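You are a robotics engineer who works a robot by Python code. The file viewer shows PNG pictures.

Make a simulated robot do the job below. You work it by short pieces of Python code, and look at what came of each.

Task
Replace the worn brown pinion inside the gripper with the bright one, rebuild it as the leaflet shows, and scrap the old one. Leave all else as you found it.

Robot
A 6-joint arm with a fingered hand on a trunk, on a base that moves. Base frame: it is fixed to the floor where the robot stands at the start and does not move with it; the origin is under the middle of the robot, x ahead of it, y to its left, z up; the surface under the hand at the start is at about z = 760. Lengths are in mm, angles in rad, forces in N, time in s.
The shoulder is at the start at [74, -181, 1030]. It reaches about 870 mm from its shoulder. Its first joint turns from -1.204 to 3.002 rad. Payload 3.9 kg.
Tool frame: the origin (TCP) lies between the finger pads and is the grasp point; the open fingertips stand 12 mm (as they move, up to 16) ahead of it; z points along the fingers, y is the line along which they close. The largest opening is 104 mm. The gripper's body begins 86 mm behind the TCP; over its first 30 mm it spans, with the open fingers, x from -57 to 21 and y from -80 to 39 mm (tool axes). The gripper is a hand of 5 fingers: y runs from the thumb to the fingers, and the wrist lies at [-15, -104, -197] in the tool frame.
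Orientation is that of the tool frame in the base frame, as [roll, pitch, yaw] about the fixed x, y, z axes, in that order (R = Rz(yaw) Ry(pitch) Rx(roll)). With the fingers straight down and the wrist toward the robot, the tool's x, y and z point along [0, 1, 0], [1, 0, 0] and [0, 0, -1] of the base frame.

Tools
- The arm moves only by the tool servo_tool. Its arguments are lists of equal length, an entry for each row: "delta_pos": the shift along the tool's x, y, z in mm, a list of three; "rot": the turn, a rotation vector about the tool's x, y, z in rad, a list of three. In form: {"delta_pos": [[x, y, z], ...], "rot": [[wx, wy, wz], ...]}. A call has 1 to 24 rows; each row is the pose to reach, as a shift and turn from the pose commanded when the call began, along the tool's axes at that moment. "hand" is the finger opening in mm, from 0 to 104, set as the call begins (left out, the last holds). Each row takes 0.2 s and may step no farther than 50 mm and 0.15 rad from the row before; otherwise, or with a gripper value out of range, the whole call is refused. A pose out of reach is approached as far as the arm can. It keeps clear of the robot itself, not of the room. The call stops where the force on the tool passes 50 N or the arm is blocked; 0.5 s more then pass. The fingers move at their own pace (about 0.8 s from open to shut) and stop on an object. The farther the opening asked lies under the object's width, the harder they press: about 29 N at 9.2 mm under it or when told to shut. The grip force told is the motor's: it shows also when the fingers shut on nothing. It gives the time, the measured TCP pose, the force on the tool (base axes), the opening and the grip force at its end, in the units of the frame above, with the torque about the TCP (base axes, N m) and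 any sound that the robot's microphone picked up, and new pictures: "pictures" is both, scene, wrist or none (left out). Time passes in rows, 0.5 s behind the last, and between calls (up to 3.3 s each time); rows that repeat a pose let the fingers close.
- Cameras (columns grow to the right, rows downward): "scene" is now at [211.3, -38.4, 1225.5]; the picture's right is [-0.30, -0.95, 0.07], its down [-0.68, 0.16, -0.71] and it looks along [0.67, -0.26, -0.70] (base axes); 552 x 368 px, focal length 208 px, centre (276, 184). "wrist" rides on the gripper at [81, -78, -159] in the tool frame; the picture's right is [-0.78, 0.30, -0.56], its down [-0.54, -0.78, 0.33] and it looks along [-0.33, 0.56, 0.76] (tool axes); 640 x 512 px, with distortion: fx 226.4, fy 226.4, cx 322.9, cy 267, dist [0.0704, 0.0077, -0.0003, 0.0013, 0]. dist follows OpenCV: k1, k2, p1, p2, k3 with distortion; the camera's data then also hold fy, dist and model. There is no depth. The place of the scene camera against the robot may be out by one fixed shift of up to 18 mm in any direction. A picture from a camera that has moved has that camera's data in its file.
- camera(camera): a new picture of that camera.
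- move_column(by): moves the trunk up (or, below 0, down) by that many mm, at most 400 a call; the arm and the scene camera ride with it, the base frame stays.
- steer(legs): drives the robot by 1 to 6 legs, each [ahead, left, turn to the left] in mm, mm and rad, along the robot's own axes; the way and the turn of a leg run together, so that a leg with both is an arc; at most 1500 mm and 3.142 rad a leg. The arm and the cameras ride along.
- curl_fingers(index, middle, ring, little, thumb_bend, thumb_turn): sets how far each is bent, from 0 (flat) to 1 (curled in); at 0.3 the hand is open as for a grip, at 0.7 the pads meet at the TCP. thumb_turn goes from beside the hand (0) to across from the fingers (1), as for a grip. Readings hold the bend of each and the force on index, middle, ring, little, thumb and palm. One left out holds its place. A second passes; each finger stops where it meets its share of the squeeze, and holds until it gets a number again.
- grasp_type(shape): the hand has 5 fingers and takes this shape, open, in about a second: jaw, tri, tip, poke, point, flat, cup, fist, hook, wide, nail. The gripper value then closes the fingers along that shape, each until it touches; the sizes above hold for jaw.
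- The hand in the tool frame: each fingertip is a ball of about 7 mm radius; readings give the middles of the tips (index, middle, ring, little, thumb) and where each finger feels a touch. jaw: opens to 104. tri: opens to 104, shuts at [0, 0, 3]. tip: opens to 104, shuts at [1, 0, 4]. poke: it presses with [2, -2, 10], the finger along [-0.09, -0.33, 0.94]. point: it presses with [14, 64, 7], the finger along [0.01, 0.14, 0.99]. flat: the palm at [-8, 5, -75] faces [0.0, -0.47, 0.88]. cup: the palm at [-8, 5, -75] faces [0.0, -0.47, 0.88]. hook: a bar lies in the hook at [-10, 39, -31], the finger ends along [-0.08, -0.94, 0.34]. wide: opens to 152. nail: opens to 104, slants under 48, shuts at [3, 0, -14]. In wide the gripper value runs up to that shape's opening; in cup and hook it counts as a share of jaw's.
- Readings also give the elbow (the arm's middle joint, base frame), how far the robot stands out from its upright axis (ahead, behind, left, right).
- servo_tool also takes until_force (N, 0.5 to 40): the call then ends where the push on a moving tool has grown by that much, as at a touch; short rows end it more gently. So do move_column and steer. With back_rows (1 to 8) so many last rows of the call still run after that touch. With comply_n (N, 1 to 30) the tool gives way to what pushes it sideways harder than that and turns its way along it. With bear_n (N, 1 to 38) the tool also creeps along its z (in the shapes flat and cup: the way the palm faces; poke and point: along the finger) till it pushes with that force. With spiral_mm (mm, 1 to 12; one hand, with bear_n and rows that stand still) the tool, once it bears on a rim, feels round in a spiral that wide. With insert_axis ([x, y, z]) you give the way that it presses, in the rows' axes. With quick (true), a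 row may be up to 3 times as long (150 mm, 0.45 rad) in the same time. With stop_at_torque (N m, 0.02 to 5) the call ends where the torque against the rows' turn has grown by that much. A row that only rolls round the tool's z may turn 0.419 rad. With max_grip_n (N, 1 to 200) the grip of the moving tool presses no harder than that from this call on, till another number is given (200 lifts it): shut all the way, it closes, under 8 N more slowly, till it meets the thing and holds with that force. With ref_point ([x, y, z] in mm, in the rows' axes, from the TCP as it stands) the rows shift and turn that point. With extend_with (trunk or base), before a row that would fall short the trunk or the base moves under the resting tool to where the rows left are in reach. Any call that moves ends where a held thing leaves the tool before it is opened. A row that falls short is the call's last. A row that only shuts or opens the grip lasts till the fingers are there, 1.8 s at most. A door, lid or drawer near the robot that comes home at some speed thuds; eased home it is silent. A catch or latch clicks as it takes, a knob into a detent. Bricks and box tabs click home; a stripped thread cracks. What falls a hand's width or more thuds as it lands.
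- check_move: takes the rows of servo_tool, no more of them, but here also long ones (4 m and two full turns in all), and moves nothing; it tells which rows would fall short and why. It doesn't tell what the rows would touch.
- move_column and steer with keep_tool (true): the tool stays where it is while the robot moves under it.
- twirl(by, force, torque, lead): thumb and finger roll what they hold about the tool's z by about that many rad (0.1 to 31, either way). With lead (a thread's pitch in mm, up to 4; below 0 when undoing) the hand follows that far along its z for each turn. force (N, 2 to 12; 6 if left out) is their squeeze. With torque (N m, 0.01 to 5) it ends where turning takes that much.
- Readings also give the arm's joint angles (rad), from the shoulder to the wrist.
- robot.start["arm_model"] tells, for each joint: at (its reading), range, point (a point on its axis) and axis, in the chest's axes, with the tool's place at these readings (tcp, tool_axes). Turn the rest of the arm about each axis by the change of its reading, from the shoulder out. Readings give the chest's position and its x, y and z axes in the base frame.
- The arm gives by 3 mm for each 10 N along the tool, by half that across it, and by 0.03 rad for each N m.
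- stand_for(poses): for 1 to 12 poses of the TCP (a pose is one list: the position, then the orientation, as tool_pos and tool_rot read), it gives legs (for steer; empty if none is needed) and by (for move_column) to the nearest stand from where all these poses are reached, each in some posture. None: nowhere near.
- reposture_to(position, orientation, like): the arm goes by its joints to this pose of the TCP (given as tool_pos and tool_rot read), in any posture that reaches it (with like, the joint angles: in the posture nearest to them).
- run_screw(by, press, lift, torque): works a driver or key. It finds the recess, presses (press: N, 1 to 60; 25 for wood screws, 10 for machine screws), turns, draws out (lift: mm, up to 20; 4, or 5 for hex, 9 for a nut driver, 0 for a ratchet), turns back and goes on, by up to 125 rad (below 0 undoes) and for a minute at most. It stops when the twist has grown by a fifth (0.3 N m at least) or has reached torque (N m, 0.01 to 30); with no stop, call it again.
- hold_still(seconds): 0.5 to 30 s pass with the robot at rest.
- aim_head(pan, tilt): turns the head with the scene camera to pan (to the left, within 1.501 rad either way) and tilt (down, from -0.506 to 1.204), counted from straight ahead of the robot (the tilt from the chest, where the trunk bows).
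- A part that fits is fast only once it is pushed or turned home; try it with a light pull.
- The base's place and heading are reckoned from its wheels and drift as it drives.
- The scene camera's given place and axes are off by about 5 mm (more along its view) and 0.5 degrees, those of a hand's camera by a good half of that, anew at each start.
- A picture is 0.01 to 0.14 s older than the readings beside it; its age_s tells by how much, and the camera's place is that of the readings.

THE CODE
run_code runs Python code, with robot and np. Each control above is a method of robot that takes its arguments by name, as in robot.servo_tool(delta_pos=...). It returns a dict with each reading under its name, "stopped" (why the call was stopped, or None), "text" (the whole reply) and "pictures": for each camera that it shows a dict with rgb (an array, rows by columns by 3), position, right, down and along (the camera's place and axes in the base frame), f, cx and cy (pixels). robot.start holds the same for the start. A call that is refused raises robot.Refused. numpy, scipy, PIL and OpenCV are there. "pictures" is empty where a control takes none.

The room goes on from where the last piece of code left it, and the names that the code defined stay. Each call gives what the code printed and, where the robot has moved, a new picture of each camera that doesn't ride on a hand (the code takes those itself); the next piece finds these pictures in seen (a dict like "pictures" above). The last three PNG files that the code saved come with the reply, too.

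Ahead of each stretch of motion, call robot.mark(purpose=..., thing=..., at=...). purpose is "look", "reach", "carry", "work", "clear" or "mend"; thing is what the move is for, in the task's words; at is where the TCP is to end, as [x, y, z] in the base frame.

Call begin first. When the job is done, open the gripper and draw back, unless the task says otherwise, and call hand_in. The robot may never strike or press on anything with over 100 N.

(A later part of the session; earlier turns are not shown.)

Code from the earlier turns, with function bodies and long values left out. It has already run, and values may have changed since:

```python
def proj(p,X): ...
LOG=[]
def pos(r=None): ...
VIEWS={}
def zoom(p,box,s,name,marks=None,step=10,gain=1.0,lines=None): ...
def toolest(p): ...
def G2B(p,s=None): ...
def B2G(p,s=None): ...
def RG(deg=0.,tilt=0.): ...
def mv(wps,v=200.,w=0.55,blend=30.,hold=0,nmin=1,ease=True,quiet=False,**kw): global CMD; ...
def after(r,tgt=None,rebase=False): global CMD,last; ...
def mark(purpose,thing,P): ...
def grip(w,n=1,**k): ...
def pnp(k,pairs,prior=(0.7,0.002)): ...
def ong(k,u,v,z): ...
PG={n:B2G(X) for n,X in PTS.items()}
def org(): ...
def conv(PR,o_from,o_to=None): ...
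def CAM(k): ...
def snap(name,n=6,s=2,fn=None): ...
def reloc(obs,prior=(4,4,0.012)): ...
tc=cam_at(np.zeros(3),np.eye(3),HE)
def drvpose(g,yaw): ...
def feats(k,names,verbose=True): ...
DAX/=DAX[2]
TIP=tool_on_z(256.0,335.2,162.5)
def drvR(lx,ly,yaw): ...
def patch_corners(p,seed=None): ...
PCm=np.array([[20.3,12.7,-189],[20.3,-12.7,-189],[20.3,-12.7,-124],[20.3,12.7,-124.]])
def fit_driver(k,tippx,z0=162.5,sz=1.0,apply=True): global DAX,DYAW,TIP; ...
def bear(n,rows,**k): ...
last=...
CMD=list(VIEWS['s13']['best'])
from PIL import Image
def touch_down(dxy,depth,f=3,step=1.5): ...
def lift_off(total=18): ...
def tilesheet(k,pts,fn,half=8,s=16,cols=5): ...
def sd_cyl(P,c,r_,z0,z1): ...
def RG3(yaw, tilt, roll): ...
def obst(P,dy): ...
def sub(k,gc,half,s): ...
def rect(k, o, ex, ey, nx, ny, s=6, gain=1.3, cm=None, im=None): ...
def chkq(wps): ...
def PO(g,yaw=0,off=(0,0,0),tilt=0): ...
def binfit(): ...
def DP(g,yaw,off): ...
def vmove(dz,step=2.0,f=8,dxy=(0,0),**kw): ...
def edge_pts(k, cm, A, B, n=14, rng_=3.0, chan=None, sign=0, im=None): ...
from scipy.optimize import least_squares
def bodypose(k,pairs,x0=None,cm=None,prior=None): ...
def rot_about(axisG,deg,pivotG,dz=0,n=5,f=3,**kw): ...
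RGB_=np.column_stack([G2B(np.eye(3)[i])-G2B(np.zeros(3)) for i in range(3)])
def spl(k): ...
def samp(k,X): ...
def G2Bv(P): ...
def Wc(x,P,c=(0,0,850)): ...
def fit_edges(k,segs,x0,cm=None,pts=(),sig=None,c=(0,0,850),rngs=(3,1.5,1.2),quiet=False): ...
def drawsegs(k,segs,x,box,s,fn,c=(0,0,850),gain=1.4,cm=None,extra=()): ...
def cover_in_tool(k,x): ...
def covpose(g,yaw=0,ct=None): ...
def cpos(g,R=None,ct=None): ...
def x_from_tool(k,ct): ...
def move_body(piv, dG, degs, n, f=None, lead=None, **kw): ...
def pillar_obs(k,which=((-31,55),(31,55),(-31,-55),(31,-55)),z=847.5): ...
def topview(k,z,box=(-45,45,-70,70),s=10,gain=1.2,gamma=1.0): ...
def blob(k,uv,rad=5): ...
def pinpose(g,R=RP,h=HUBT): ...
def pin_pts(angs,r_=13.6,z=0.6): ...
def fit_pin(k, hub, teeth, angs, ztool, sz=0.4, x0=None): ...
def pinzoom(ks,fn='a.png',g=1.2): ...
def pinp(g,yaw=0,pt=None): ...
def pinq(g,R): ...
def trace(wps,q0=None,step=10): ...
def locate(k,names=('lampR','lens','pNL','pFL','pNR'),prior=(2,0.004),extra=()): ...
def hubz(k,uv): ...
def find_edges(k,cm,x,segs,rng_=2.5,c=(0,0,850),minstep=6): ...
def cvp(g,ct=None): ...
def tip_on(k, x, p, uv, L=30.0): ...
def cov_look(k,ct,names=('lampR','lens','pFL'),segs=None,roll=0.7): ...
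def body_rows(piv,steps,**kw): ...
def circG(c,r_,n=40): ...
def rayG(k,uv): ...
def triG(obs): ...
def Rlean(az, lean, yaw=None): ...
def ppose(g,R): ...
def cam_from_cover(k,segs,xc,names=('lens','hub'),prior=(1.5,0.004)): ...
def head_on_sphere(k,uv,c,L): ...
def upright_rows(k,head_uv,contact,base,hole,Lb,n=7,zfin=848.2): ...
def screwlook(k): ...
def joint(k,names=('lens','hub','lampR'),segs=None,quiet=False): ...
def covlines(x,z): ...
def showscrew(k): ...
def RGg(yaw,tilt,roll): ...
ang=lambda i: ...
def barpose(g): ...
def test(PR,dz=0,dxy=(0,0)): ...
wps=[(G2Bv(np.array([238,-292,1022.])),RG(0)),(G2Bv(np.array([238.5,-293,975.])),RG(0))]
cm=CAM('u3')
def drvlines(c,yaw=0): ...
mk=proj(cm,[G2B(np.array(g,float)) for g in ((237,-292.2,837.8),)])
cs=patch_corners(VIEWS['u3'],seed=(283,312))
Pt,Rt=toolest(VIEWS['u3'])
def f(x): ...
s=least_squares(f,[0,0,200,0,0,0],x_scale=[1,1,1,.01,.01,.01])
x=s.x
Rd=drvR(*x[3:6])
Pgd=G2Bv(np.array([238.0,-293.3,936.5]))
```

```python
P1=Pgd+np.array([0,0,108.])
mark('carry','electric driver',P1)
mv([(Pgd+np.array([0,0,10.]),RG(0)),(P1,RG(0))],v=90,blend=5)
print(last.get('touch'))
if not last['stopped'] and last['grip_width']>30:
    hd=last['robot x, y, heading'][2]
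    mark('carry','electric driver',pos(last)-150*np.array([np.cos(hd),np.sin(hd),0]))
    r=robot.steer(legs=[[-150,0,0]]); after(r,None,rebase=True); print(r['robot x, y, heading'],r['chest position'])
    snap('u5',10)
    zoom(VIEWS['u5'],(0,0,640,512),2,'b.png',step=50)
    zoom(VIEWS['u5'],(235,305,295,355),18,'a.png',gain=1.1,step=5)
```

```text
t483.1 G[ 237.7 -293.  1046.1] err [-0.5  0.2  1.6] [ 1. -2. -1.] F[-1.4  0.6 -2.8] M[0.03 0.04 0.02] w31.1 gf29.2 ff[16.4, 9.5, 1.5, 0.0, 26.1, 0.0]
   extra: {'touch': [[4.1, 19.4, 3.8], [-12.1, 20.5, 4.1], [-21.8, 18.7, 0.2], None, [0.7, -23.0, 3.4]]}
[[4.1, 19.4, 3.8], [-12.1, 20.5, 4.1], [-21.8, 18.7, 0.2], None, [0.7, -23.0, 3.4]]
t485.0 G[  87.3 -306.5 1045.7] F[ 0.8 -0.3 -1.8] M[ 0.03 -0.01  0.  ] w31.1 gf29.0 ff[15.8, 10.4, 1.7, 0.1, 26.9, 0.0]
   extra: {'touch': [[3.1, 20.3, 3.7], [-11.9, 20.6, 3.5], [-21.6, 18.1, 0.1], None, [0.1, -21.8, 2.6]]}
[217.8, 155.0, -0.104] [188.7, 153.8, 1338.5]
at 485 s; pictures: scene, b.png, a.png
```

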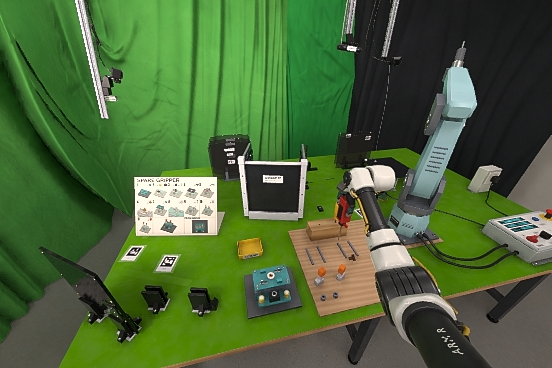

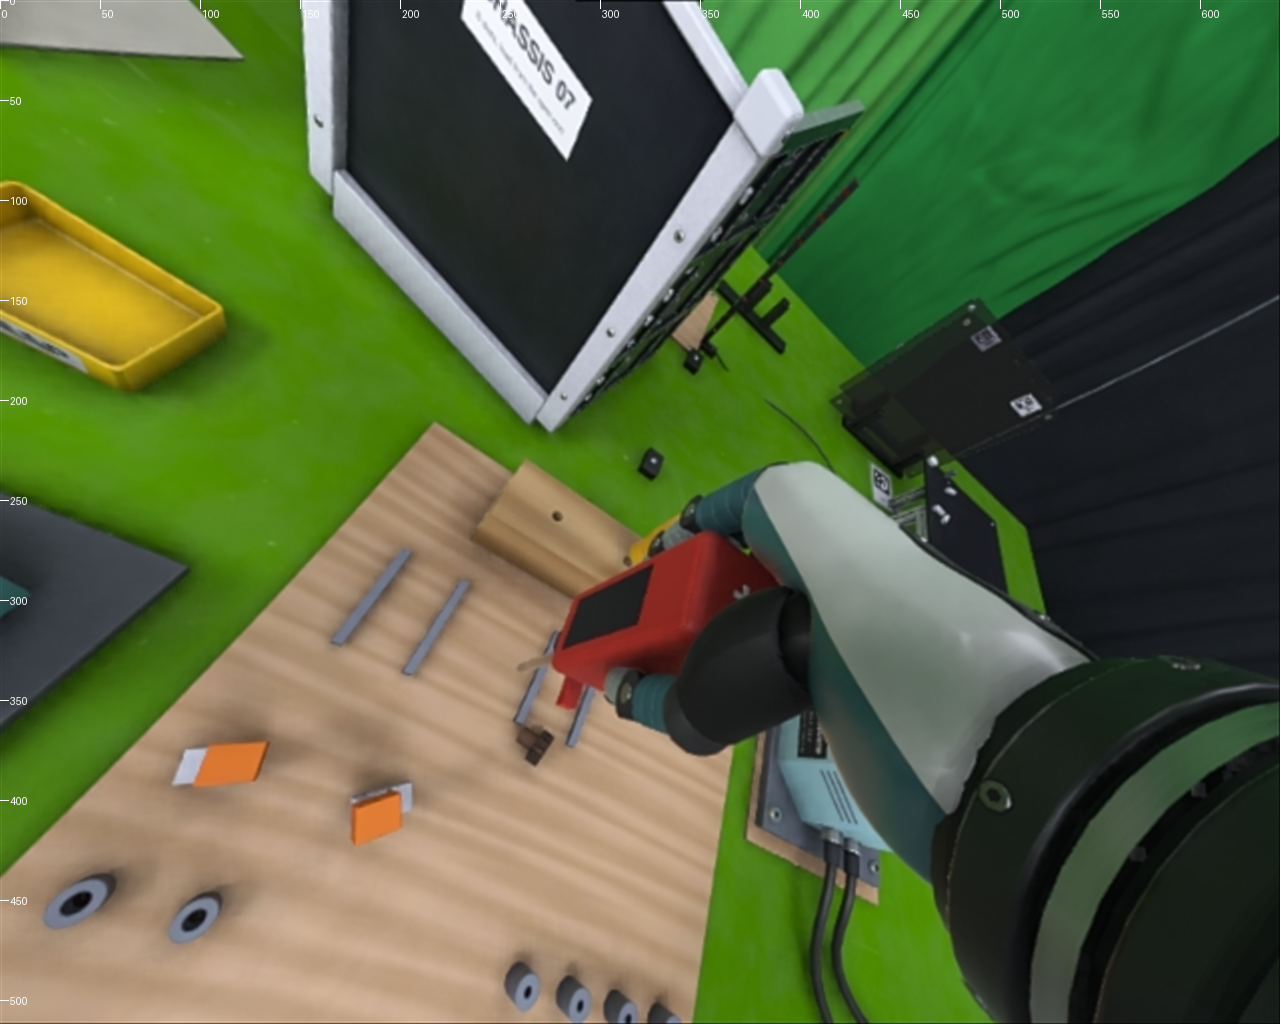

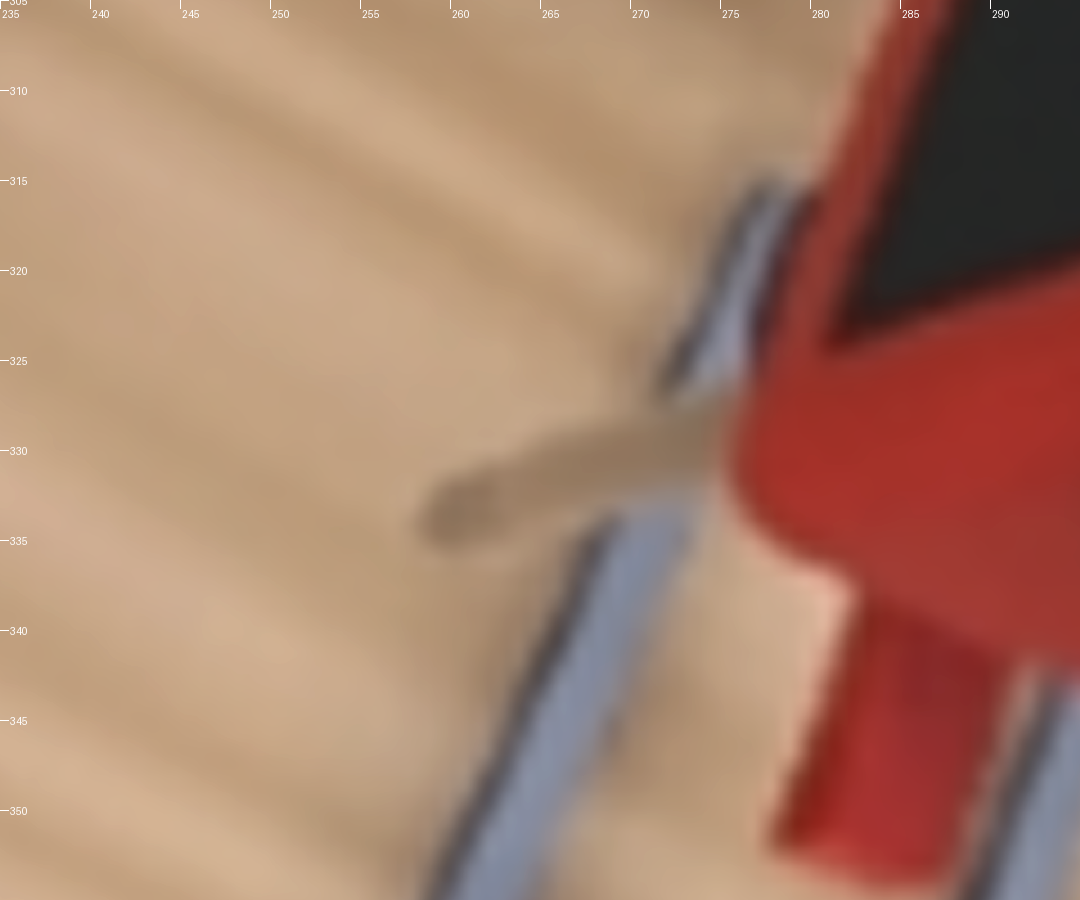

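```python
print('old',TIP,proj(tc,TIP))
im=[np.array(zoom(VIEWS[k],(245,320,280,350),12,None,marks=proj(tc,TIP),step=5)) for k in ('r1','r2','r3')]
x=fit_driver('u5',(259.4,333.9),z0=163.0,sz=0.8)
im.append(np.array(zoom(VIEWS['u5'],(245,320,280,350),12,None,marks=proj(tc,[TIP,TIP-20*DAX]),step=5)))
Image.fromarray(np.vstack([np.hstack(im[:2]),np.hstack(im[2:])])).save('a.png')
```

```text
old [ -1.67931625  -4.38878162 161.29947915] [[257.31868439 337.16508039]]
driver tip [ -2.6   1.1 162.6] lean [-0.004  0.008] yaw -4.0 res 0.9 tip px [259.4 333.8]
at 485 s; pictures: a.png
```

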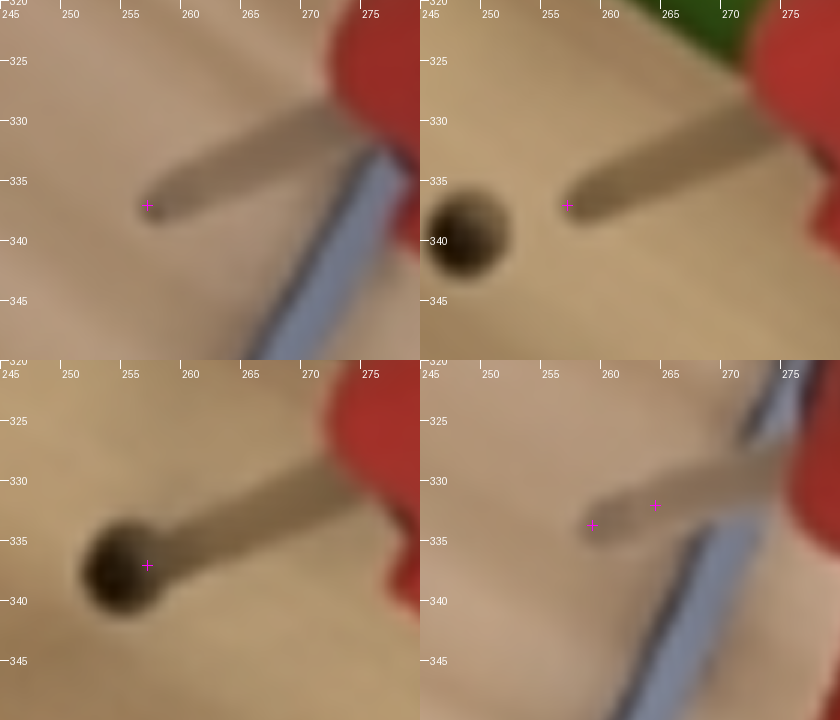

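```python
x=fit_driver('u5',(259.1,333.9),z0=163.0,sz=0.8)
print(len(LOG))
std=('time_s','tool_pos','tool_rot','force','moment','grip_width','grasp_force','shape','bend','finger forces','fingertips','touch','joint angles','elbow','joints allow','trunk travel','robot x','stands out','chest','head pan')
for l in LOG:
    ls=l.split('\n'); d={x.split(':')[0]:x.split(':',1)[1] for x in ls if ':' in x}
    try: t=float(d['time_s'])
    except: continue
    tp=eval(d['tool_pos'])
    if 1005<tp[2]<1030 and 'jaw' in d.get('shape',''):
        print(t,tp,d['force'],d['moment'],[x[:260] for x in ls if not x.startswith(std) and x.strip()])
```

```text
driver tip [ -2.3   0.9 162.6] lean [-0.002  0.007] yaw -4.0 res 0.9 tip px [259.1 333.8]
111
77.0 [927.6, -407.2, 1014.6]  [-0.3, 0.3, -3.0]  [0.01, 0.02, -0.02] []
83.2 [709.9, -119.5, 1024.4]  [-0.2, 0.3, -3.1]  [0.0, -0.01, 0.0] []
83.7 [712.9, -121.3, 1024.4]  [-0.5, -1.3, -4.2]  [-0.03, 0.01, 0.0] []
109.8 [777.0, -388.6, 1021.4]  [-0.2, -0.4, -4.5]  [0.05, 0.02, 0.0] []
129.5 [904.6, -400.5, 1027.9]  [-0.1, 0.0, 0.2]  [0.01, 0.0, -0.03] []
138.5 [924.7, -406.7, 1020.9]  [0.1, 0.0, -4.3]  [0.02, 0.02, 0.02] []
143.1 [708.3, -121.7, 1025.6]  [0.8, 0.1, -4.2]  [-0.02, 0.0, -0.03] []
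144.1 [707.9, -116.6, 1025.1]  [-0.6, 0.1, -2.3]  [0.01, -0.01, 0.01] []
174.6 [708.3, -119.5, 1029.3]  [-0.3, 0.3, -4.0]  [-0.01, 0.01, -0.03] []
265.4 [705.2, -120.3, 1021.4]  [0.2, 0.4, -3.2]  [-0.01, -0.01, 0.0] []
267.2 [704.0, -120.7, 1020.5]  [0.3, -0.2, -1.5]  [-0.01, 0.0, 0.04] ["stopped in row 6: the force on the tool changed by as much as was asked; the commanded pose now lies on the row's line, as far along as the tool got"]
271.7 [705.5, -119.2, 1020.5]  [-1.0, 0.2, -0.6]  [0.02, 0.0, 0.0] []
273.9 [704.5, -118.9, 1020.4]  [-1.5, 0.0, 8.7]  [0.04, 0.05, 0.01] ['mean force: [-0.39, -0.15, 7.63]']
279.3 [704.4, -118.9, 1020.3]  [-0.9, 0.0, 9.9]  [0.01, 0.07, 0.01] ['mean force: [-0.42, -0.33, 10.25]']
281.3 [704.4, -119.0, 1020.3]  [-0.6, -0.3, 10.3]  [0.01, 0.04, -0.04] ['mean force: [-0.44, -0.09, 10.49]']
286.6 [704.7, -118.7, 1020.6]  [-0.2, -0.3, 3.5]  [-0.01, 0.02, 0.0] ['mean force: [-0.29, 0.29, 4.3]']
287.5 [704.7, -118.7, 1020.6]  [-0.6, 0.2, 2.8]  [0.0, 0.02, -0.01] ['mean force: [-0.03, -0.33, 3.82]']
288.4 [704.7, -118.7, 1020.6]  [0.3, -0.6, 4.3]  [0.02, 0.0, -0.03] ['mean force: [-0.3, -0.34, 4.19]']
289.3 [704.9, -118.7, 1020.7]  [-0.5, -0.4, 2.1]  [0.0, 0.04, 0.01] ['mean force: [-0.28, -0.04, 2.2]']
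290.2 [704.9, -118.2, 1020.0]  [1.0, 0.0, 1.8]  [0.0, -0.06, -0.02] ['mean force: [0.24, -0.36, 1.19]']
291.9 [703.6, -120.3, 1025.3]  [-0.5, -0.7, -3.2]  [-0.02, 0.03, -0.01] ['mean force: [-0.4, 0.11, -3.1]']
294.1 [731.4, -13.1, 1026.6]  [1.0, -0.4, -2.9]  [-0.02, 0.01, 0.0] []
296.1 [732.2, -12.8, 1017.4]  [-0.5, 0.2, -2.7]  [-0.01, 0.05, 0.01] ["stopped in row 7: the force on the tool changed by as much as was asked; the commanded pose now lies on the row's line, as far along as the tool got"]
297.3 [730.6, -12.6, 1016.7]  [-0.2, 0.0, 10.1]  [0.0, 0.06, -0.03] ['mean force: [-0.54, -0.19, 6.33]']
298.5 [732.1, -13.3, 1018.6]  [-0.6, -0.5, 10.7]  [0.01, 0.06, -0.04] ['mean force: [-0.35, 0.02, 10.89]']
299.7 [731.5, -13.8, 1019.8]  [-0.4, -0.8, 10.5]  [-0.03, 0.06, -0.01] ['mean force: [-0.52, -0.43, 11.07]']
301.4 [731.1, -14.0, 1020.0]  [-1.2, 1.1, 9.1]  [-0.02, 0.06, 0.01] ['mean force: [-0.54, -0.34, 10.46]']
302.8 [731.2, -13.4, 1020.0]  [-0.2, -0.2, 9.8]  [0.0, 0.04, -0.01] ['mean force: [-0.32, -0.28, 9.61]']
307.9 [791.5, -25.4, 1023.8]  [0.1, -0.7, -3.1]  [0.02, 0.01, -0.03] []
313.9 [792.1, -25.3, 1020.2]  [-0.8, 0.8, 10.6]  [0.02, 0.05, -0.02] ['mean force: [-0.26, -0.17, 9.73]']
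318.4 [770.2, -132.2, 1024.8]  [0.1, 0.3, -3.2]  [0.0, -0.01, 0.03] []
330.4 [769.9, -132.9, 1019.3]  [-0.2, -0.4, 9.8]  [-0.01, 0.03, -0.02] ['mean force: [-0.24, 0.38, 10.06]']
346.8 [816.8, -164.8, 1012.8]  [0.0, -0.6, -0.4]  [-0.01, 0.03, 0.0] []
at 485 s; pictures: none, as the robot has not moved
```

```python
cm=CAM('u5'); print('hole seen at',ong('u5',278.6,257.8,837.8).round(1))
A=drvpose((35,-90,884),35); B=drvpose((31,-55,872),35)
print(chkq([A,B]))
mark('carry','electric driver to the far-right screw',B[0])
mv([A,B],v=150,w=0.5,blend=15)
snap('v1',10)
k='v1'; cm=CAM(k)
pts=[(n,np.ravel(proj(cm,G2B(np.array(g,float))))) for n,g in (('hub',PG['hub']),('lens',PG['lens']),('lampR',PG['lampR']),('lampL',PG['lampL']),('NL',(-31,55,860)),('NR',(-31,-55,860)),('FL',(31,55,860)),('FR',(31,-55,860)))]
tilesheet(k,pts,'a.png',half=12,s=12,cols=4)
ob=feats(k,('hub','lens','lampR','lampL'))
```

```text
hole seen at [ 239.6 -290.1  837.8]
(True, '')
t487.4 G[  32.9  -52.3 1034.6] err [ 2.7  1.  -0. ] [-2.  1. -1.] F[-0.   0.1 -3.7] M[ 0.01 -0.03  0.02] w31.1 gf29.4 ff[15.8, 10.7, 1.7, 0.0, 26.7, 0.0]
   extra: {'touch': [[3.7, 19.9, 3.8], [-11.1, 21.2, 4.6], [-22.2, 18.6, 0.1], None, [-0.9, -22.4, 3.3]]}
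   v1 hub (array([-0.72, -0.63]), np.float64(7.5), 0.12, 32)
   v1 lens (array([ 0.39, -1.01]), np.float64(5.68), 0.03, 32)
   v1 lampR (array([ 0.36, -0.81]), np.float64(5.92), 0.06, 32)
   v1 lampL (array([-0.06, -1.18]), np.float64(5.9), 0.11, 32)
at 487 s; pictures: scene, a.png
```

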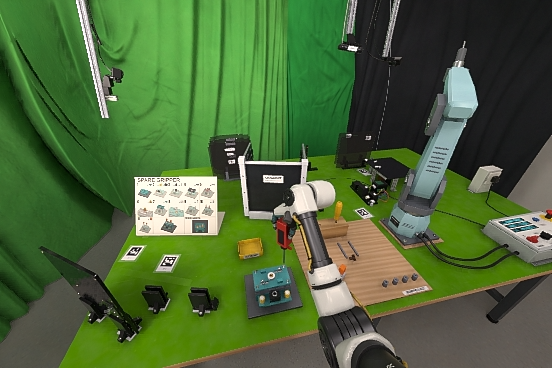

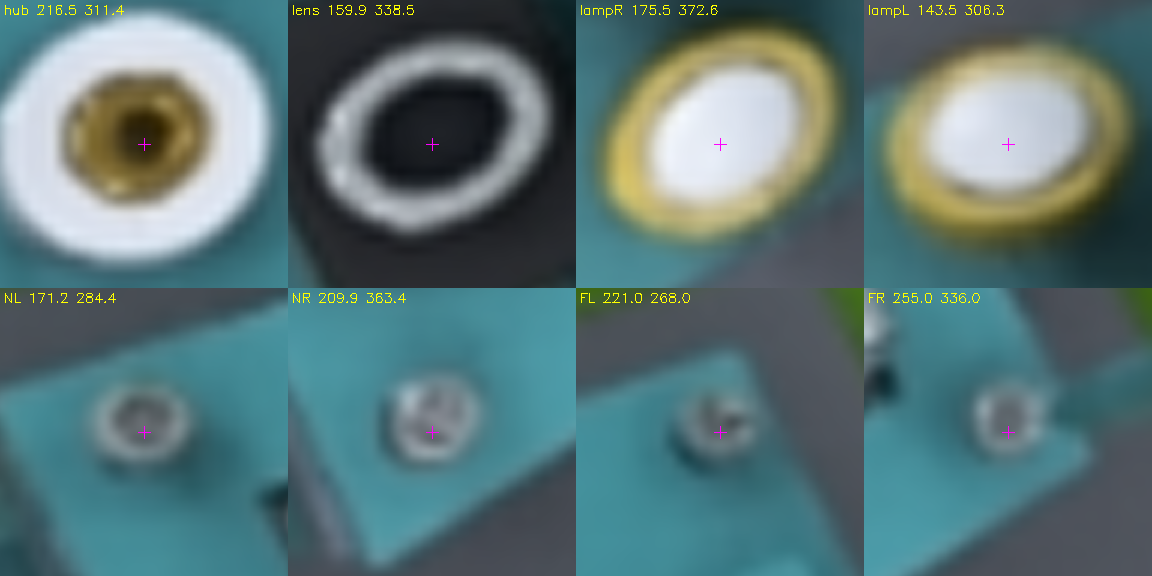

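```python
reloc({'v1':ob[1:]+[(np.array([31,55,859.5]),np.array([220.8,267.0])),(np.array([-31,55,859.5]),np.array([170.9,283.5])),(np.array([-31,-55,859.5]),np.array([210.2,362.2])),(np.array([31,-55,859.5]),np.array([255.0,334.8]))]},prior=(4,4,0.006))
Pb,Rb=VIEWS['v1']['best']; tp=B2G(Pb+Rb@TIP); print('tip',tp.round(2),'head',ong('v1',255.0,334.8,859.5).round(2),'cmd tip',B2G(CMD[0]+CMD[1]@TIP).round(2))
print('axis',(RGB_.T@Rb@DAX).round(3))
x=fit_driver('v1',(259.1,333.9),z0=163.0,sz=0.8,apply=False)
```

```text
origin change [0.7844 1.0784 0.0036]
  v1 d [-0.01 -0.02 -0.21] [-0.1 -0.  -0.1] res [[-0.2, -0.0], [-0.0, -0.4], [0.1, 0.3], [-0.1, 0.1], [0.2, 0.0], [-0.1, -0.0], [0.0, 0.1]]
tip [ 32.59 -55.66 871.57] head [ 31.09 -54.87 859.5 ] cmd tip [ 30.25 -56.32 872.  ]
axis [-0.001 -0.002 -1.   ]
driver tip [ -2.3   0.8 162.6] lean [-0.003  0.006] yaw -4.2 res 0.8 tip px [259.1 333.9]
at 487 s; pictures: none, as the robot has not moved
```

```python
SCR={'FR':(31,-55),'NL':(-31,55),'FL':(31,55),'NR':(-31,-55)}
def aim(k,name,fn='a.png'):
    snap(k,8); ob=feats(k,('lens','lampR','lampL'),False); pnp(k,ob); P,R=VIEWS[k]['best']; t=B2G(P+R@TIP)
    g=np.array([*SCR[name],859.5]); cm=CAM(k)
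    print('tip',t.round(2),'off',(g-t).round(2),'n',len(ob))
    zoom(cm,(240,315,280,350),24,fn,marks=proj(cm,[P+R@TIP,G2B(g)]),gain=1.3,step=5); return g-t
mark('work','far-right screw',CMD[0]+np.array([0,0,-18]))
vmove(-7,3.5,0,dxy=(-1.5,0.8))
o=aim('v2','FR')
```

```text
t488.3 G[  31.3  -52.8 1028.4] err [3.5 1.  0.8] [-0.  0. -2.] F[-0.1 -0.5 -4.1] M[-0.04 -0.01 -0.01] w31.1 gf28.4 ff[15.9, 10.6, 1.7, 0.0, 26.7, 0.1]
   extra: {'touch': [[4.0, 20.2, 4.7], [-12.5, 20.5, 3.9], [-21.9, 18.1, 0.2], None, [-0.8, -22.3, 2.8]]}
v2 d [-0.82 -0.1  -0.47] [-0.5  0.9  0.1] res 0.31 G [  30.33  -52.19 1027.73]
tip [ 31.17 -54.02 865.1 ] off [-0.17 -0.98 -5.6 ] n 3
at 488 s; pictures: scene, a.png
```

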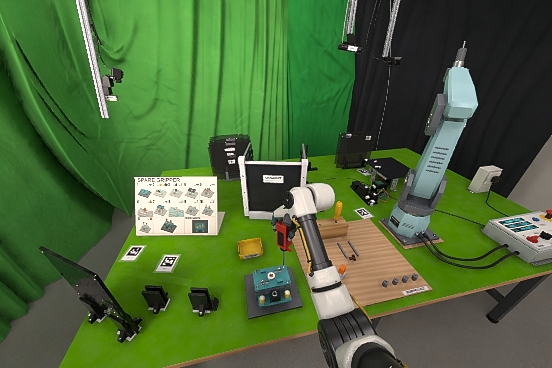

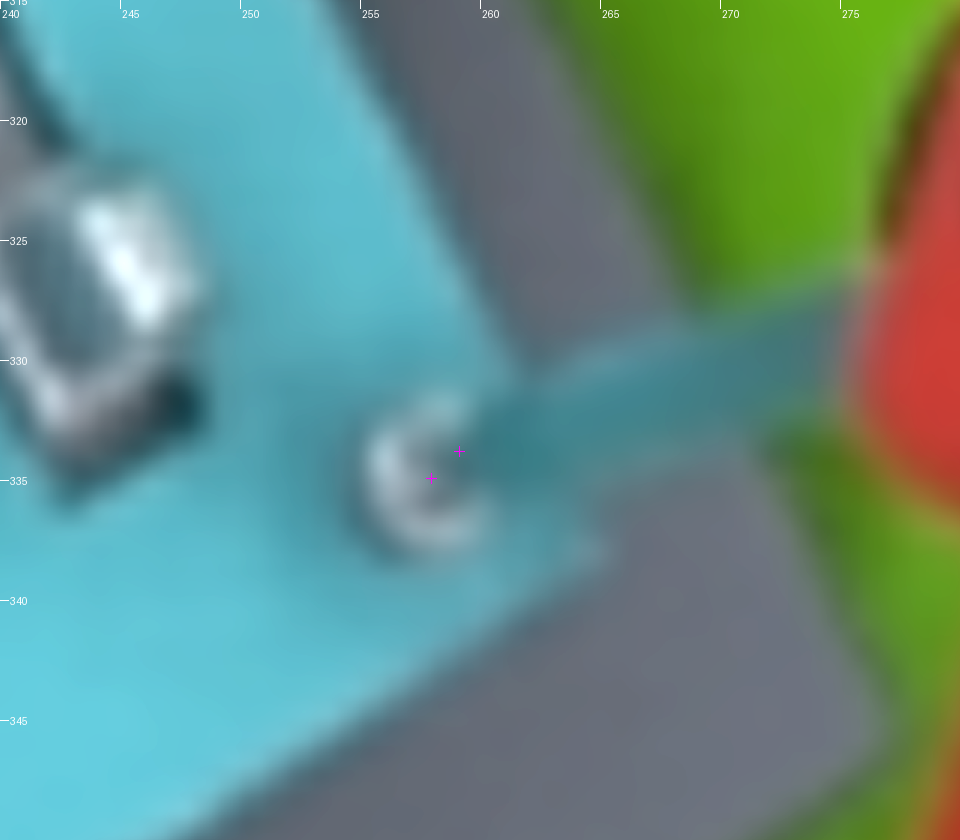

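```python
r=touch_down((0.1,-0.7),11,f=3,step=1.5)
def press(n,rows):
    r=bear(n,rows)
    for l in r['text'].split('\n'):
        if 'heard' in l: print('   >>',l)
    return r
if r['stopped']:
    press(13,8)
    o=aim('v3','FR')
```

```text
t490.1 G[  29.5  -53.2 1022. ] F[ 0.2  0.  -1.3] M[ 0.04 -0.06 -0.01] w31.1 gf28.9 ff[16.1, 10.4, 1.2, 0.1, 25.9, 0.0]  STOPPED: stopped in row 6: the force on the tool changed by as much as was asked; the commanded pose now lies on the row's line, as far along as the tool got
   extra: {'touch': [[5.3, 19.7, 3.8], [-11.1, 21.6, 4.1], [-22.3, 17.2, 1.7], None, [-0.5, -21.6, 3.2]], 'stopped in row 6': "the force on the tool changed by as much as was asked; the commanded pose now lies on the row's line, as far along as the tool got"}
t491.8 G[  29.3  -53.2 1021.2] F[0.4 0.3 9.1] M[-0.01 -0.03  0.01] w31.1 gf28.5 ff[15.9, 12.1, 0.0, 0.1, 27.8, 0.0]
   extra: {'mean force': [0.0, -0.06, 7.2], 'touch': [[7.1, 20.2, 4.3], [-10.5, 22.9, 4.1], None, None, [-0.8, -21.4, 2.8]]}
v3 d [ 0.09  0.07 -0.3 ] [-0.2 -0.4 -0.4] res 0.22 G [  29.38  -53.19 1020.39]
tip [ 31.85 -55.12 857.78] off [-0.85  0.12  1.72] n 3
at 493 s; pictures: scene, a.png
```

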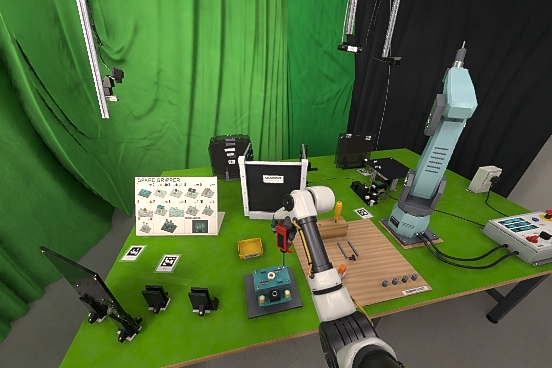

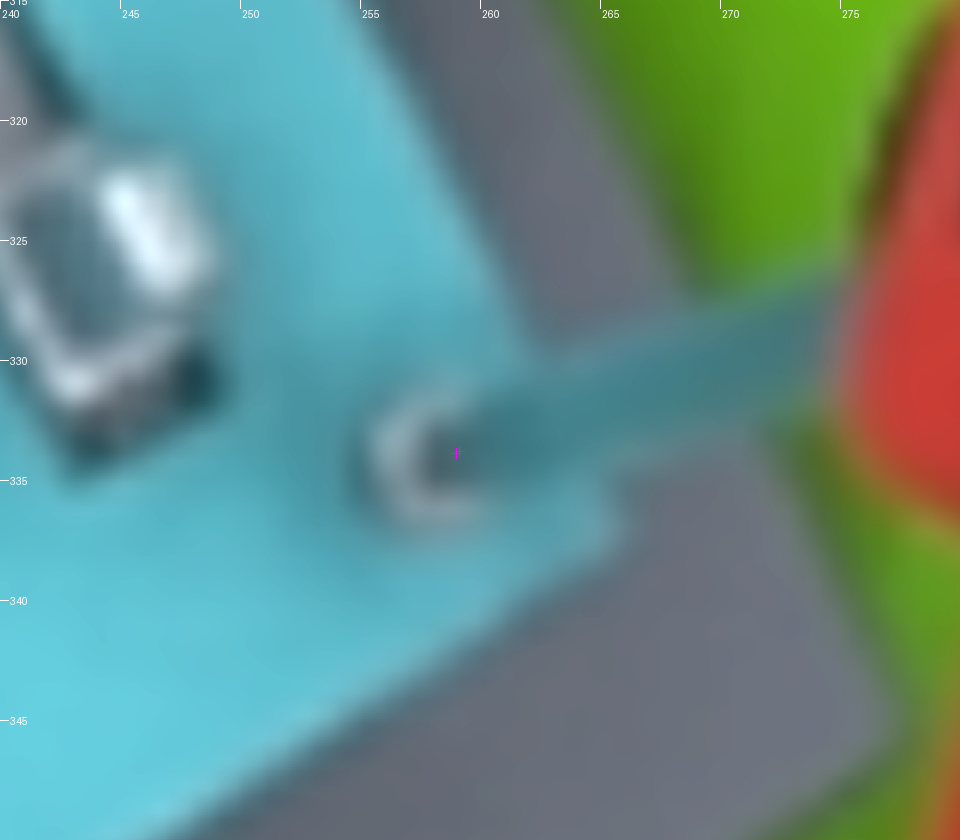

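```python
zs=[]
for i in range(4):
    r=press(13,6); zs.append(pos(r)[2])
    if r.get('heard') or r['stopped']: break
print(zs)
```

```text
t497.8 G[  29.1  -53.4 1016.3] F[ 0.5 -0.   9.4] M[-0.01  0.03  0.35] w30.9 gf28.8 ff[15.7, 11.7, 0.1, 0.0, 27.6, 0.1]
   extra: {'mean force': [-0.17, 0.07, 8.17], 'touch': [[4.9, 18.0, 4.0], [-10.9, 21.0, 4.6], None, None, [-2.7, -22.7, 3.6]]}
t499.6 G[  29.4  -53.8 1015.8] F[-0.3 -0.2  9.9] M[-0.02  0.07  0.22] w31.3 gf28.7 ff[17.6, 9.9, 0.1, 0.0, 27.5, 0.1]
   extra: {'mean force': [-0.83, 0.05, 9.41], 'touch': [[5.2, 18.7, 3.8], [-11.0, 20.1, 3.6], None, None, [1.0, -22.8, 2.7]]}
t501.4 G[  28.6  -53.7 1014.3] F[-1.1 -0.3 11.1] M[0.03 0.03 0.04] w32.4 gf29.3 ff[18.0, 8.9, 0.1, 0.0, 27.2, 0.1]
   extra: {'mean force': [-0.71, 0.09, 9.66], 'touch': [[5.4, 19.0, 4.1], [-10.8, 20.3, 3.6], None, None, [2.7, -22.8, 3.7]]}
t502.9 G[  29.9  -53.4 1012.8] F[-0.6  0.5  9.9] M[0.01 0.   0.31] w31.7 gf29.2 ff[15.7, 12.6, 0.0, 0.0, 28.6, 0.0]
   extra: {'mean force': [-0.23, 0.11, 9.29], 'touch': [[5.9, 17.9, 4.0], [-12.7, 21.4, 4.6], None, None, [-3.4, -22.4, 2.4]]}
[np.float64(1016.3), np.float64(1015.8), np.float64(1014.3), np.float64(1012.8)]
at 503 s; pictures: scene
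```

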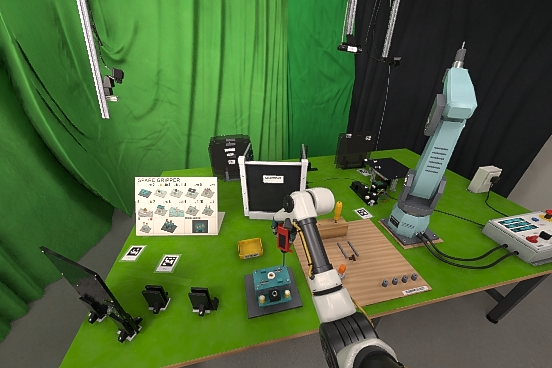

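```python
mark('carry','electric driver to the near-left screw',pos(last)+np.array([0,0,26]))
r=lift_off(26)
snap('v4',10)
zoom(VIEWS['v4'],(230,230,410,400),5,'b.png',gain=1.3)
zoom(VIEWS['v4'],(240,315,280,350),24,'a.png',gain=1.3,step=5)
x=fit_driver('v4',None,z0=158.0,sz=3,apply=False)
```

```text
t505.3 G[  29.9  -53.6 1032.1] F[ 0.   0.5 -2.9] M[ 0.03  0.05 -0.01] w31.4 gf29.0 ff[15.2, 10.3, 0.5, 0.0, 25.3, 0.0]
   extra: {'touch': [[5.8, 17.7, 3.5], [-11.5, 24.1, 4.8], [-21.8, 15.6, -0.6], None, [-6.7, -22.3, 2.2]]}
Traceback (most recent call last):
  File "code249", line 6, in <module>
    x=fit_driver('v4',None,z0=158.0,sz=3,apply=False)
  File "code75", line 5, in fit_driver
    cs=patch_corners(VIEWS[k]); tp=np.array(VIEWS[k]['tips']); mid=(tp[4]+(tp[0]+tp[1])/2)/2
  File "code74", line 9, in patch_corners
    seed=seed or (298,302); i=lab[seed[1],seed[0]]; assert i>0
                                                           ^^^
AssertionError
at 505 s; pictures: scene, b.png, a.png
```

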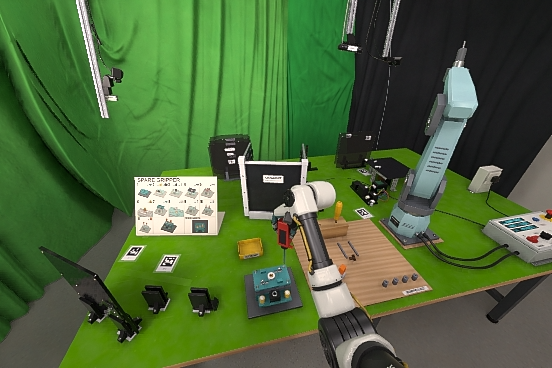

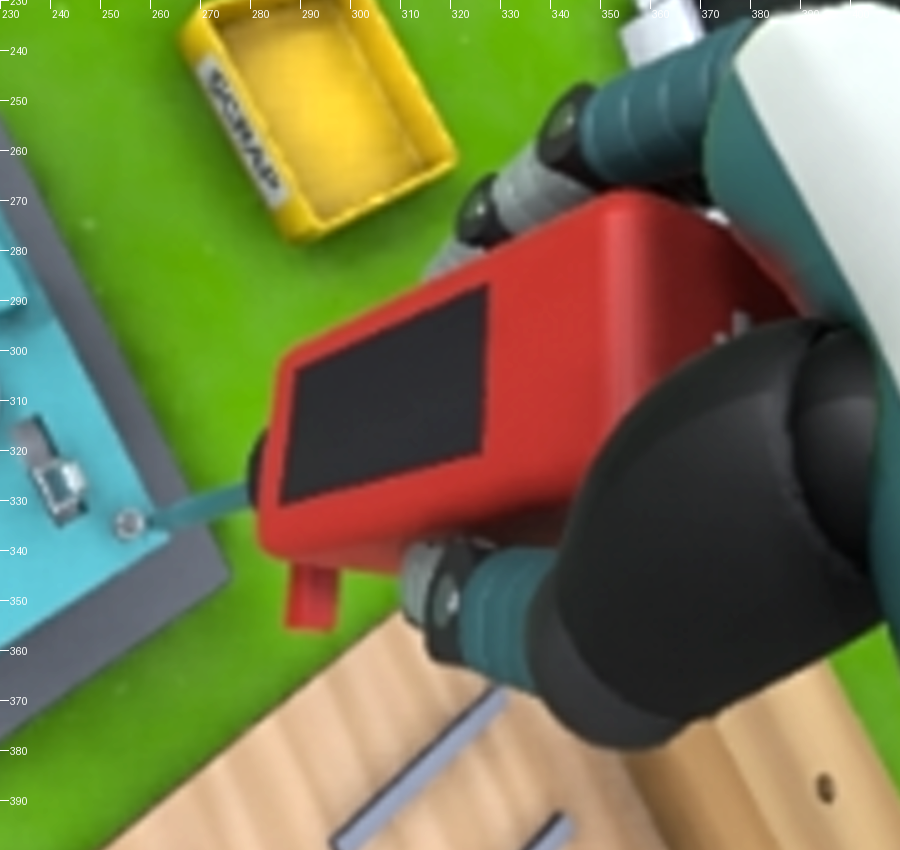

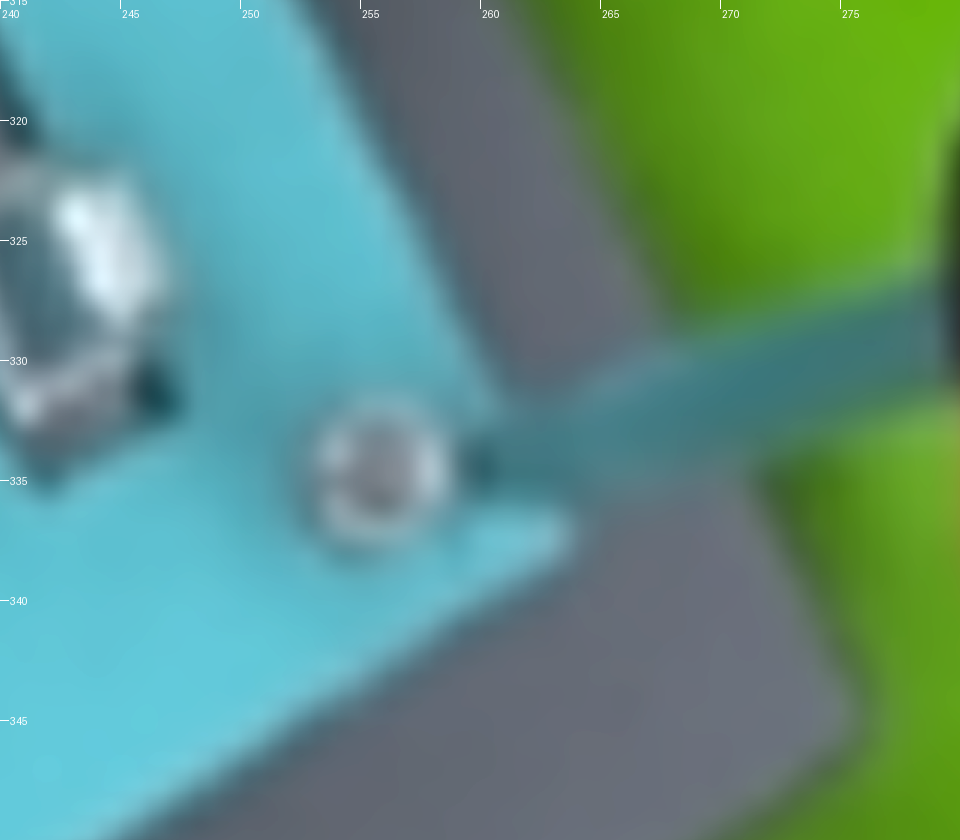

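```python
_pc=patch_corners
def patch_corners(p,seed=None): return _pc(p,seed or (305,308))
x=fit_driver('v4',(259.8,334.4),z0=158.0,sz=2)
ob=feats('v4',('lens','lampR','lampL'),False); pnp('v4',ob); Pb,Rb=VIEWS['v4']['best']; print('tip',B2G(Pb+Rb@TIP).round(1),'head',ong('v4',255.8,334.6,855.7).round(1))
A=drvpose((20,-35,881),35); B=drvpose((-26,46,881),35); Cc=drvpose((-31,55,865),35)
print(chkq([A,B,Cc]), B2G(Cc[0]))
```

```text
driver tip [ -2.5  -0.3 158.5] lean [0.008 0.002] yaw -17.7 res 1.0 tip px [259.9 334.4]
v4 d [-0.07  0.64 -0.21] [ 0.8 -0.1 -1. ] res 0.26 G [  29.67  -53.34 1032.58]
tip [ 29.7 -56.  874.1] head [ 30.8 -54.9 855.7]
(False, "5 rows: would fall short: row 5 (row 5: the arm would meet the robot's body; short by 15.0 mm and 0.0 rad; another posture of the arm reaches the last pose; with extend_with the robot looks for a place from which the rows are in r") [ -32.67995251   58.42977086 1023.48648747]
at 505 s; pictures: scene
```

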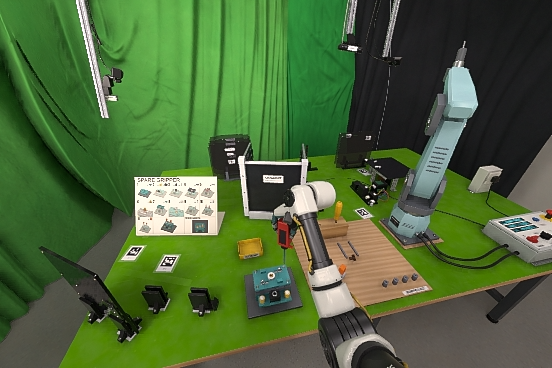

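```python
for name in ('NL','FL','NR'):
  for yaw in (25,35,45,55,65):
    g=SCR[name]
    ok=chkq([drvpose((20,-35,881),35),drvpose((g[0],g[1],881),yaw),drvpose((g[0],g[1],850),yaw)])
    print(name,yaw,ok[0],ok[1][:130])
```

```text
NL 25 False 6 rows: would fall short: row 4, 5, 6 (row 4: the arm would meet the robot's body; short by 6.0 mm and 0.017 rad; another posture 
NL 35 False 6 rows: would fall short: row 5, 6 (row 5: the arm would meet the robot's body; short by 15.0 mm and 0.0 rad; another posture of t
NL 45 True 
NL 55 True 
NL 65 True 
FL 25 True 
FL 35 True 
FL 45 True 
FL 55 True 
FL 65 True 
NR 25 True 
NR 35 True 
NR 45 True 
NR 55 True 
NR 65 True
at 505 s; pictures: scene
```

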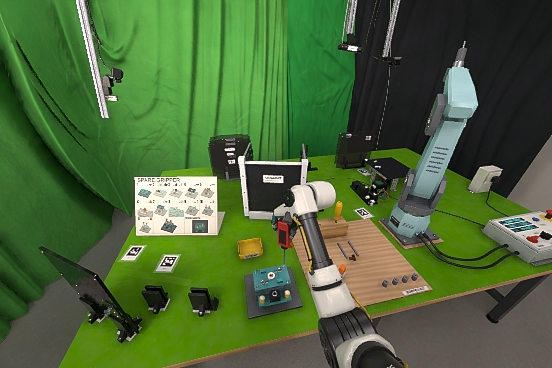

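```python
A=drvpose((26,-46,882),37); B=drvpose((-29,52,882),50); Cc=drvpose((-31,55,865),50)
mark('carry','electric driver to the near-left screw',Cc[0])
mv([A,B,Cc],v=110,w=0.5,blend=8)
o=aim('v5','NL')
```

```text
t507.3 G[ -33.9   58.5 1024.9] err [-0.4  0.7  1.4] [ 4.  1. -0.] F[ 0.3  0.1 -2.1] M[0.01 0.03 0.04] w31.2 gf29.4 ff[14.2, 10.8, 0.7, 0.1, 25.2, 0.0]
   extra: {'touch': [[6.2, 17.7, 3.5], [-10.9, 23.7, 6.0], [-21.1, 15.2, 0.2], None, [-6.7, -21.6, 2.2]]}
v5 d [ 0.57 -0.06 -0.04] [-0.1 -0.9  0.4] res 0.15 G [ -33.44   58.44 1024.35]
tip [-31.01  56.34 865.85] off [ 0.01 -1.34 -6.35] n 3
at 507 s; pictures: scene, a.png
```

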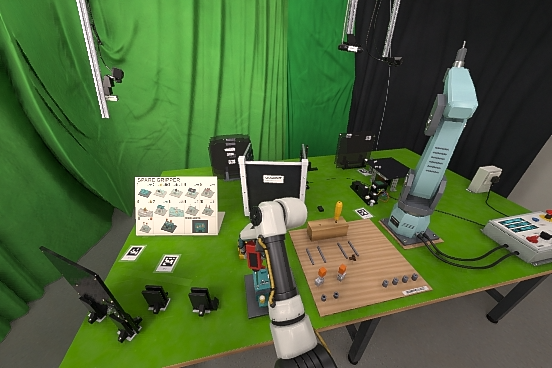

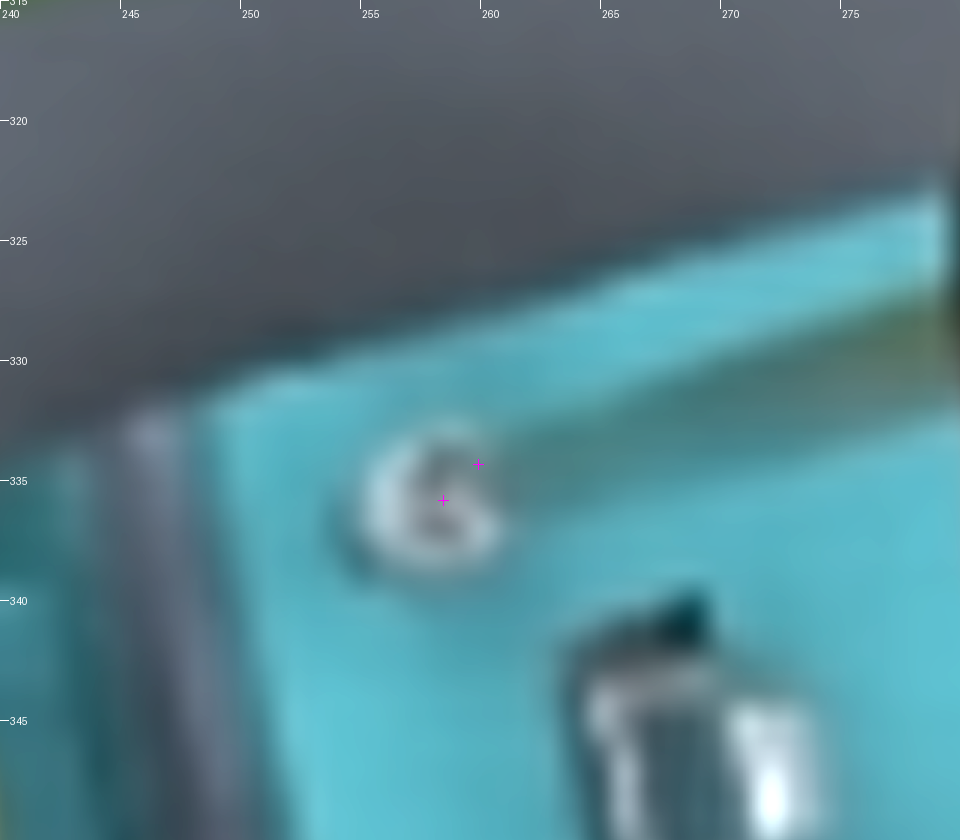

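```python
def drive_in(dxy,lift=24):
    r=touch_down(dxy,12,f=3,step=1.5)
    if not r['stopped']: print('no touch'); return
    z0=pos(r)[2]; tq=False
    for i in range(7):
        n=10 if i==0 else 5
        r=robot.servo_tool(delta_pos=[[0,0,0]]*n,rot=[[0,0,0]]*n,bear_n=13); LOG.append(r['text']); after(r,None,rebase=True)
        print('   drop',round(z0-pos(r)[2],1),r.get('heard'))
        if r['moment'][2]>0.17 or z0-pos(r)[2]>6.8 or r['stopped']: tq=True; break
    print('clutch' if tq else 'NO clutch')
    return tq
mark('work','near-left screw',CMD[0]+np.array([0,0,-12]))
tq=drive_in((-0.2,-1.1))
mark('carry','electric driver to the far-left screw',pos(last)+np.array([0,0,26]))
r=lift_off(26)
snap('v6',10)
zoom(VIEWS['v6'],(230,230,410,400),5,'b.png',gain=1.3)
zoom(VIEWS['v6'],(240,315,280,350),24,'a.png',gain=1.3,step=5)
```

```text
t509.1 G[ -33.5   57.5 1018.6] F[-0.   0.6 -1.4] M[ 0.1  -0.04  0.  ] w31.2 gf28.6 ff[14.5, 11.0, 0.7, 0.0, 25.1, 0.1]  STOPPED: stopped in row 6: the force on the tool changed by as much as was asked; the commanded pose now lies on the row's line, as far along as the tool got
   extra: {'touch': [[5.7, 18.0, 3.7], [-11.0, 24.2, 5.6], [-21.8, 15.6, -1.2], None, [-8.0, -21.7, 1.8]], 'stopped in row 6': "the force on the tool changed by as much as was asked; the commanded pose now lies on the row's line, as far along as the tool got"}
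t511.2 G[ -33.7   56.6 1017. ] F[0.  0.3 9.3] M[ 0.   -0.07  0.03] w31.7 gf28.6 ff[14.6, 11.9, 1.0, 0.0, 26.4, 0.1]
   extra: {'mean force': [0.3, 0.21, 7.26], 'touch': [[6.2, 18.1, 3.5], [-11.0, 24.1, 4.9], [-23.2, 15.3, -0.3], None, [-7.5, -21.8, 0.2]]}
   drop 1.6 None
t512.8 G[ -33.6   57.7 1015.3] F[-0.9 -0.3  8.8] M[ 0.   -0.01  0.03] w31.7 gf28.8 ff[14.9, 12.5, 1.1, 0.0, 27.0, 0.0]
   extra: {'mean force': [-0.19, -0.16, 8.77], 'touch': [[5.8, 17.5, 4.4], [-12.0, 24.5, 4.2], [-23.9, 14.9, -0.4], None, [-7.1, -21.5, 1.8]]}
   drop 3.3 None
t514.4 G[ -32.6   56.6 1013.9] F[0.4 0.8 8. ] M[ 0.1  -0.05  0.44] w32.0 gf28.6 ff[14.5, 15.7, 1.9, 0.0, 29.5, 0.0]
   extra: {'mean force': [-0.29, 0.27, 8.15], 'touch': [[5.2, 16.4, 3.1], [-11.6, 25.2, 4.0], [-22.9, 15.5, 0.3], None, [-12.3, -22.1, 1.0]]}
   drop 4.7 None
clutch
t516.9 G[ -34.1   56.4 1032.7] F[-0.2 -0.4 -3.2] M[0.02 0.05 0.01] w30.9 gf29.2 ff[16.2, 9.1, 0.1, 0.1, 25.2, 0.0]
   extra: {'touch': [[6.3, 19.2, 4.2], [-12.0, 22.5, 5.0], None, None, [-4.4, -22.2, 2.3]]}
at 517 s; pictures: scene, b.png, a.png
```

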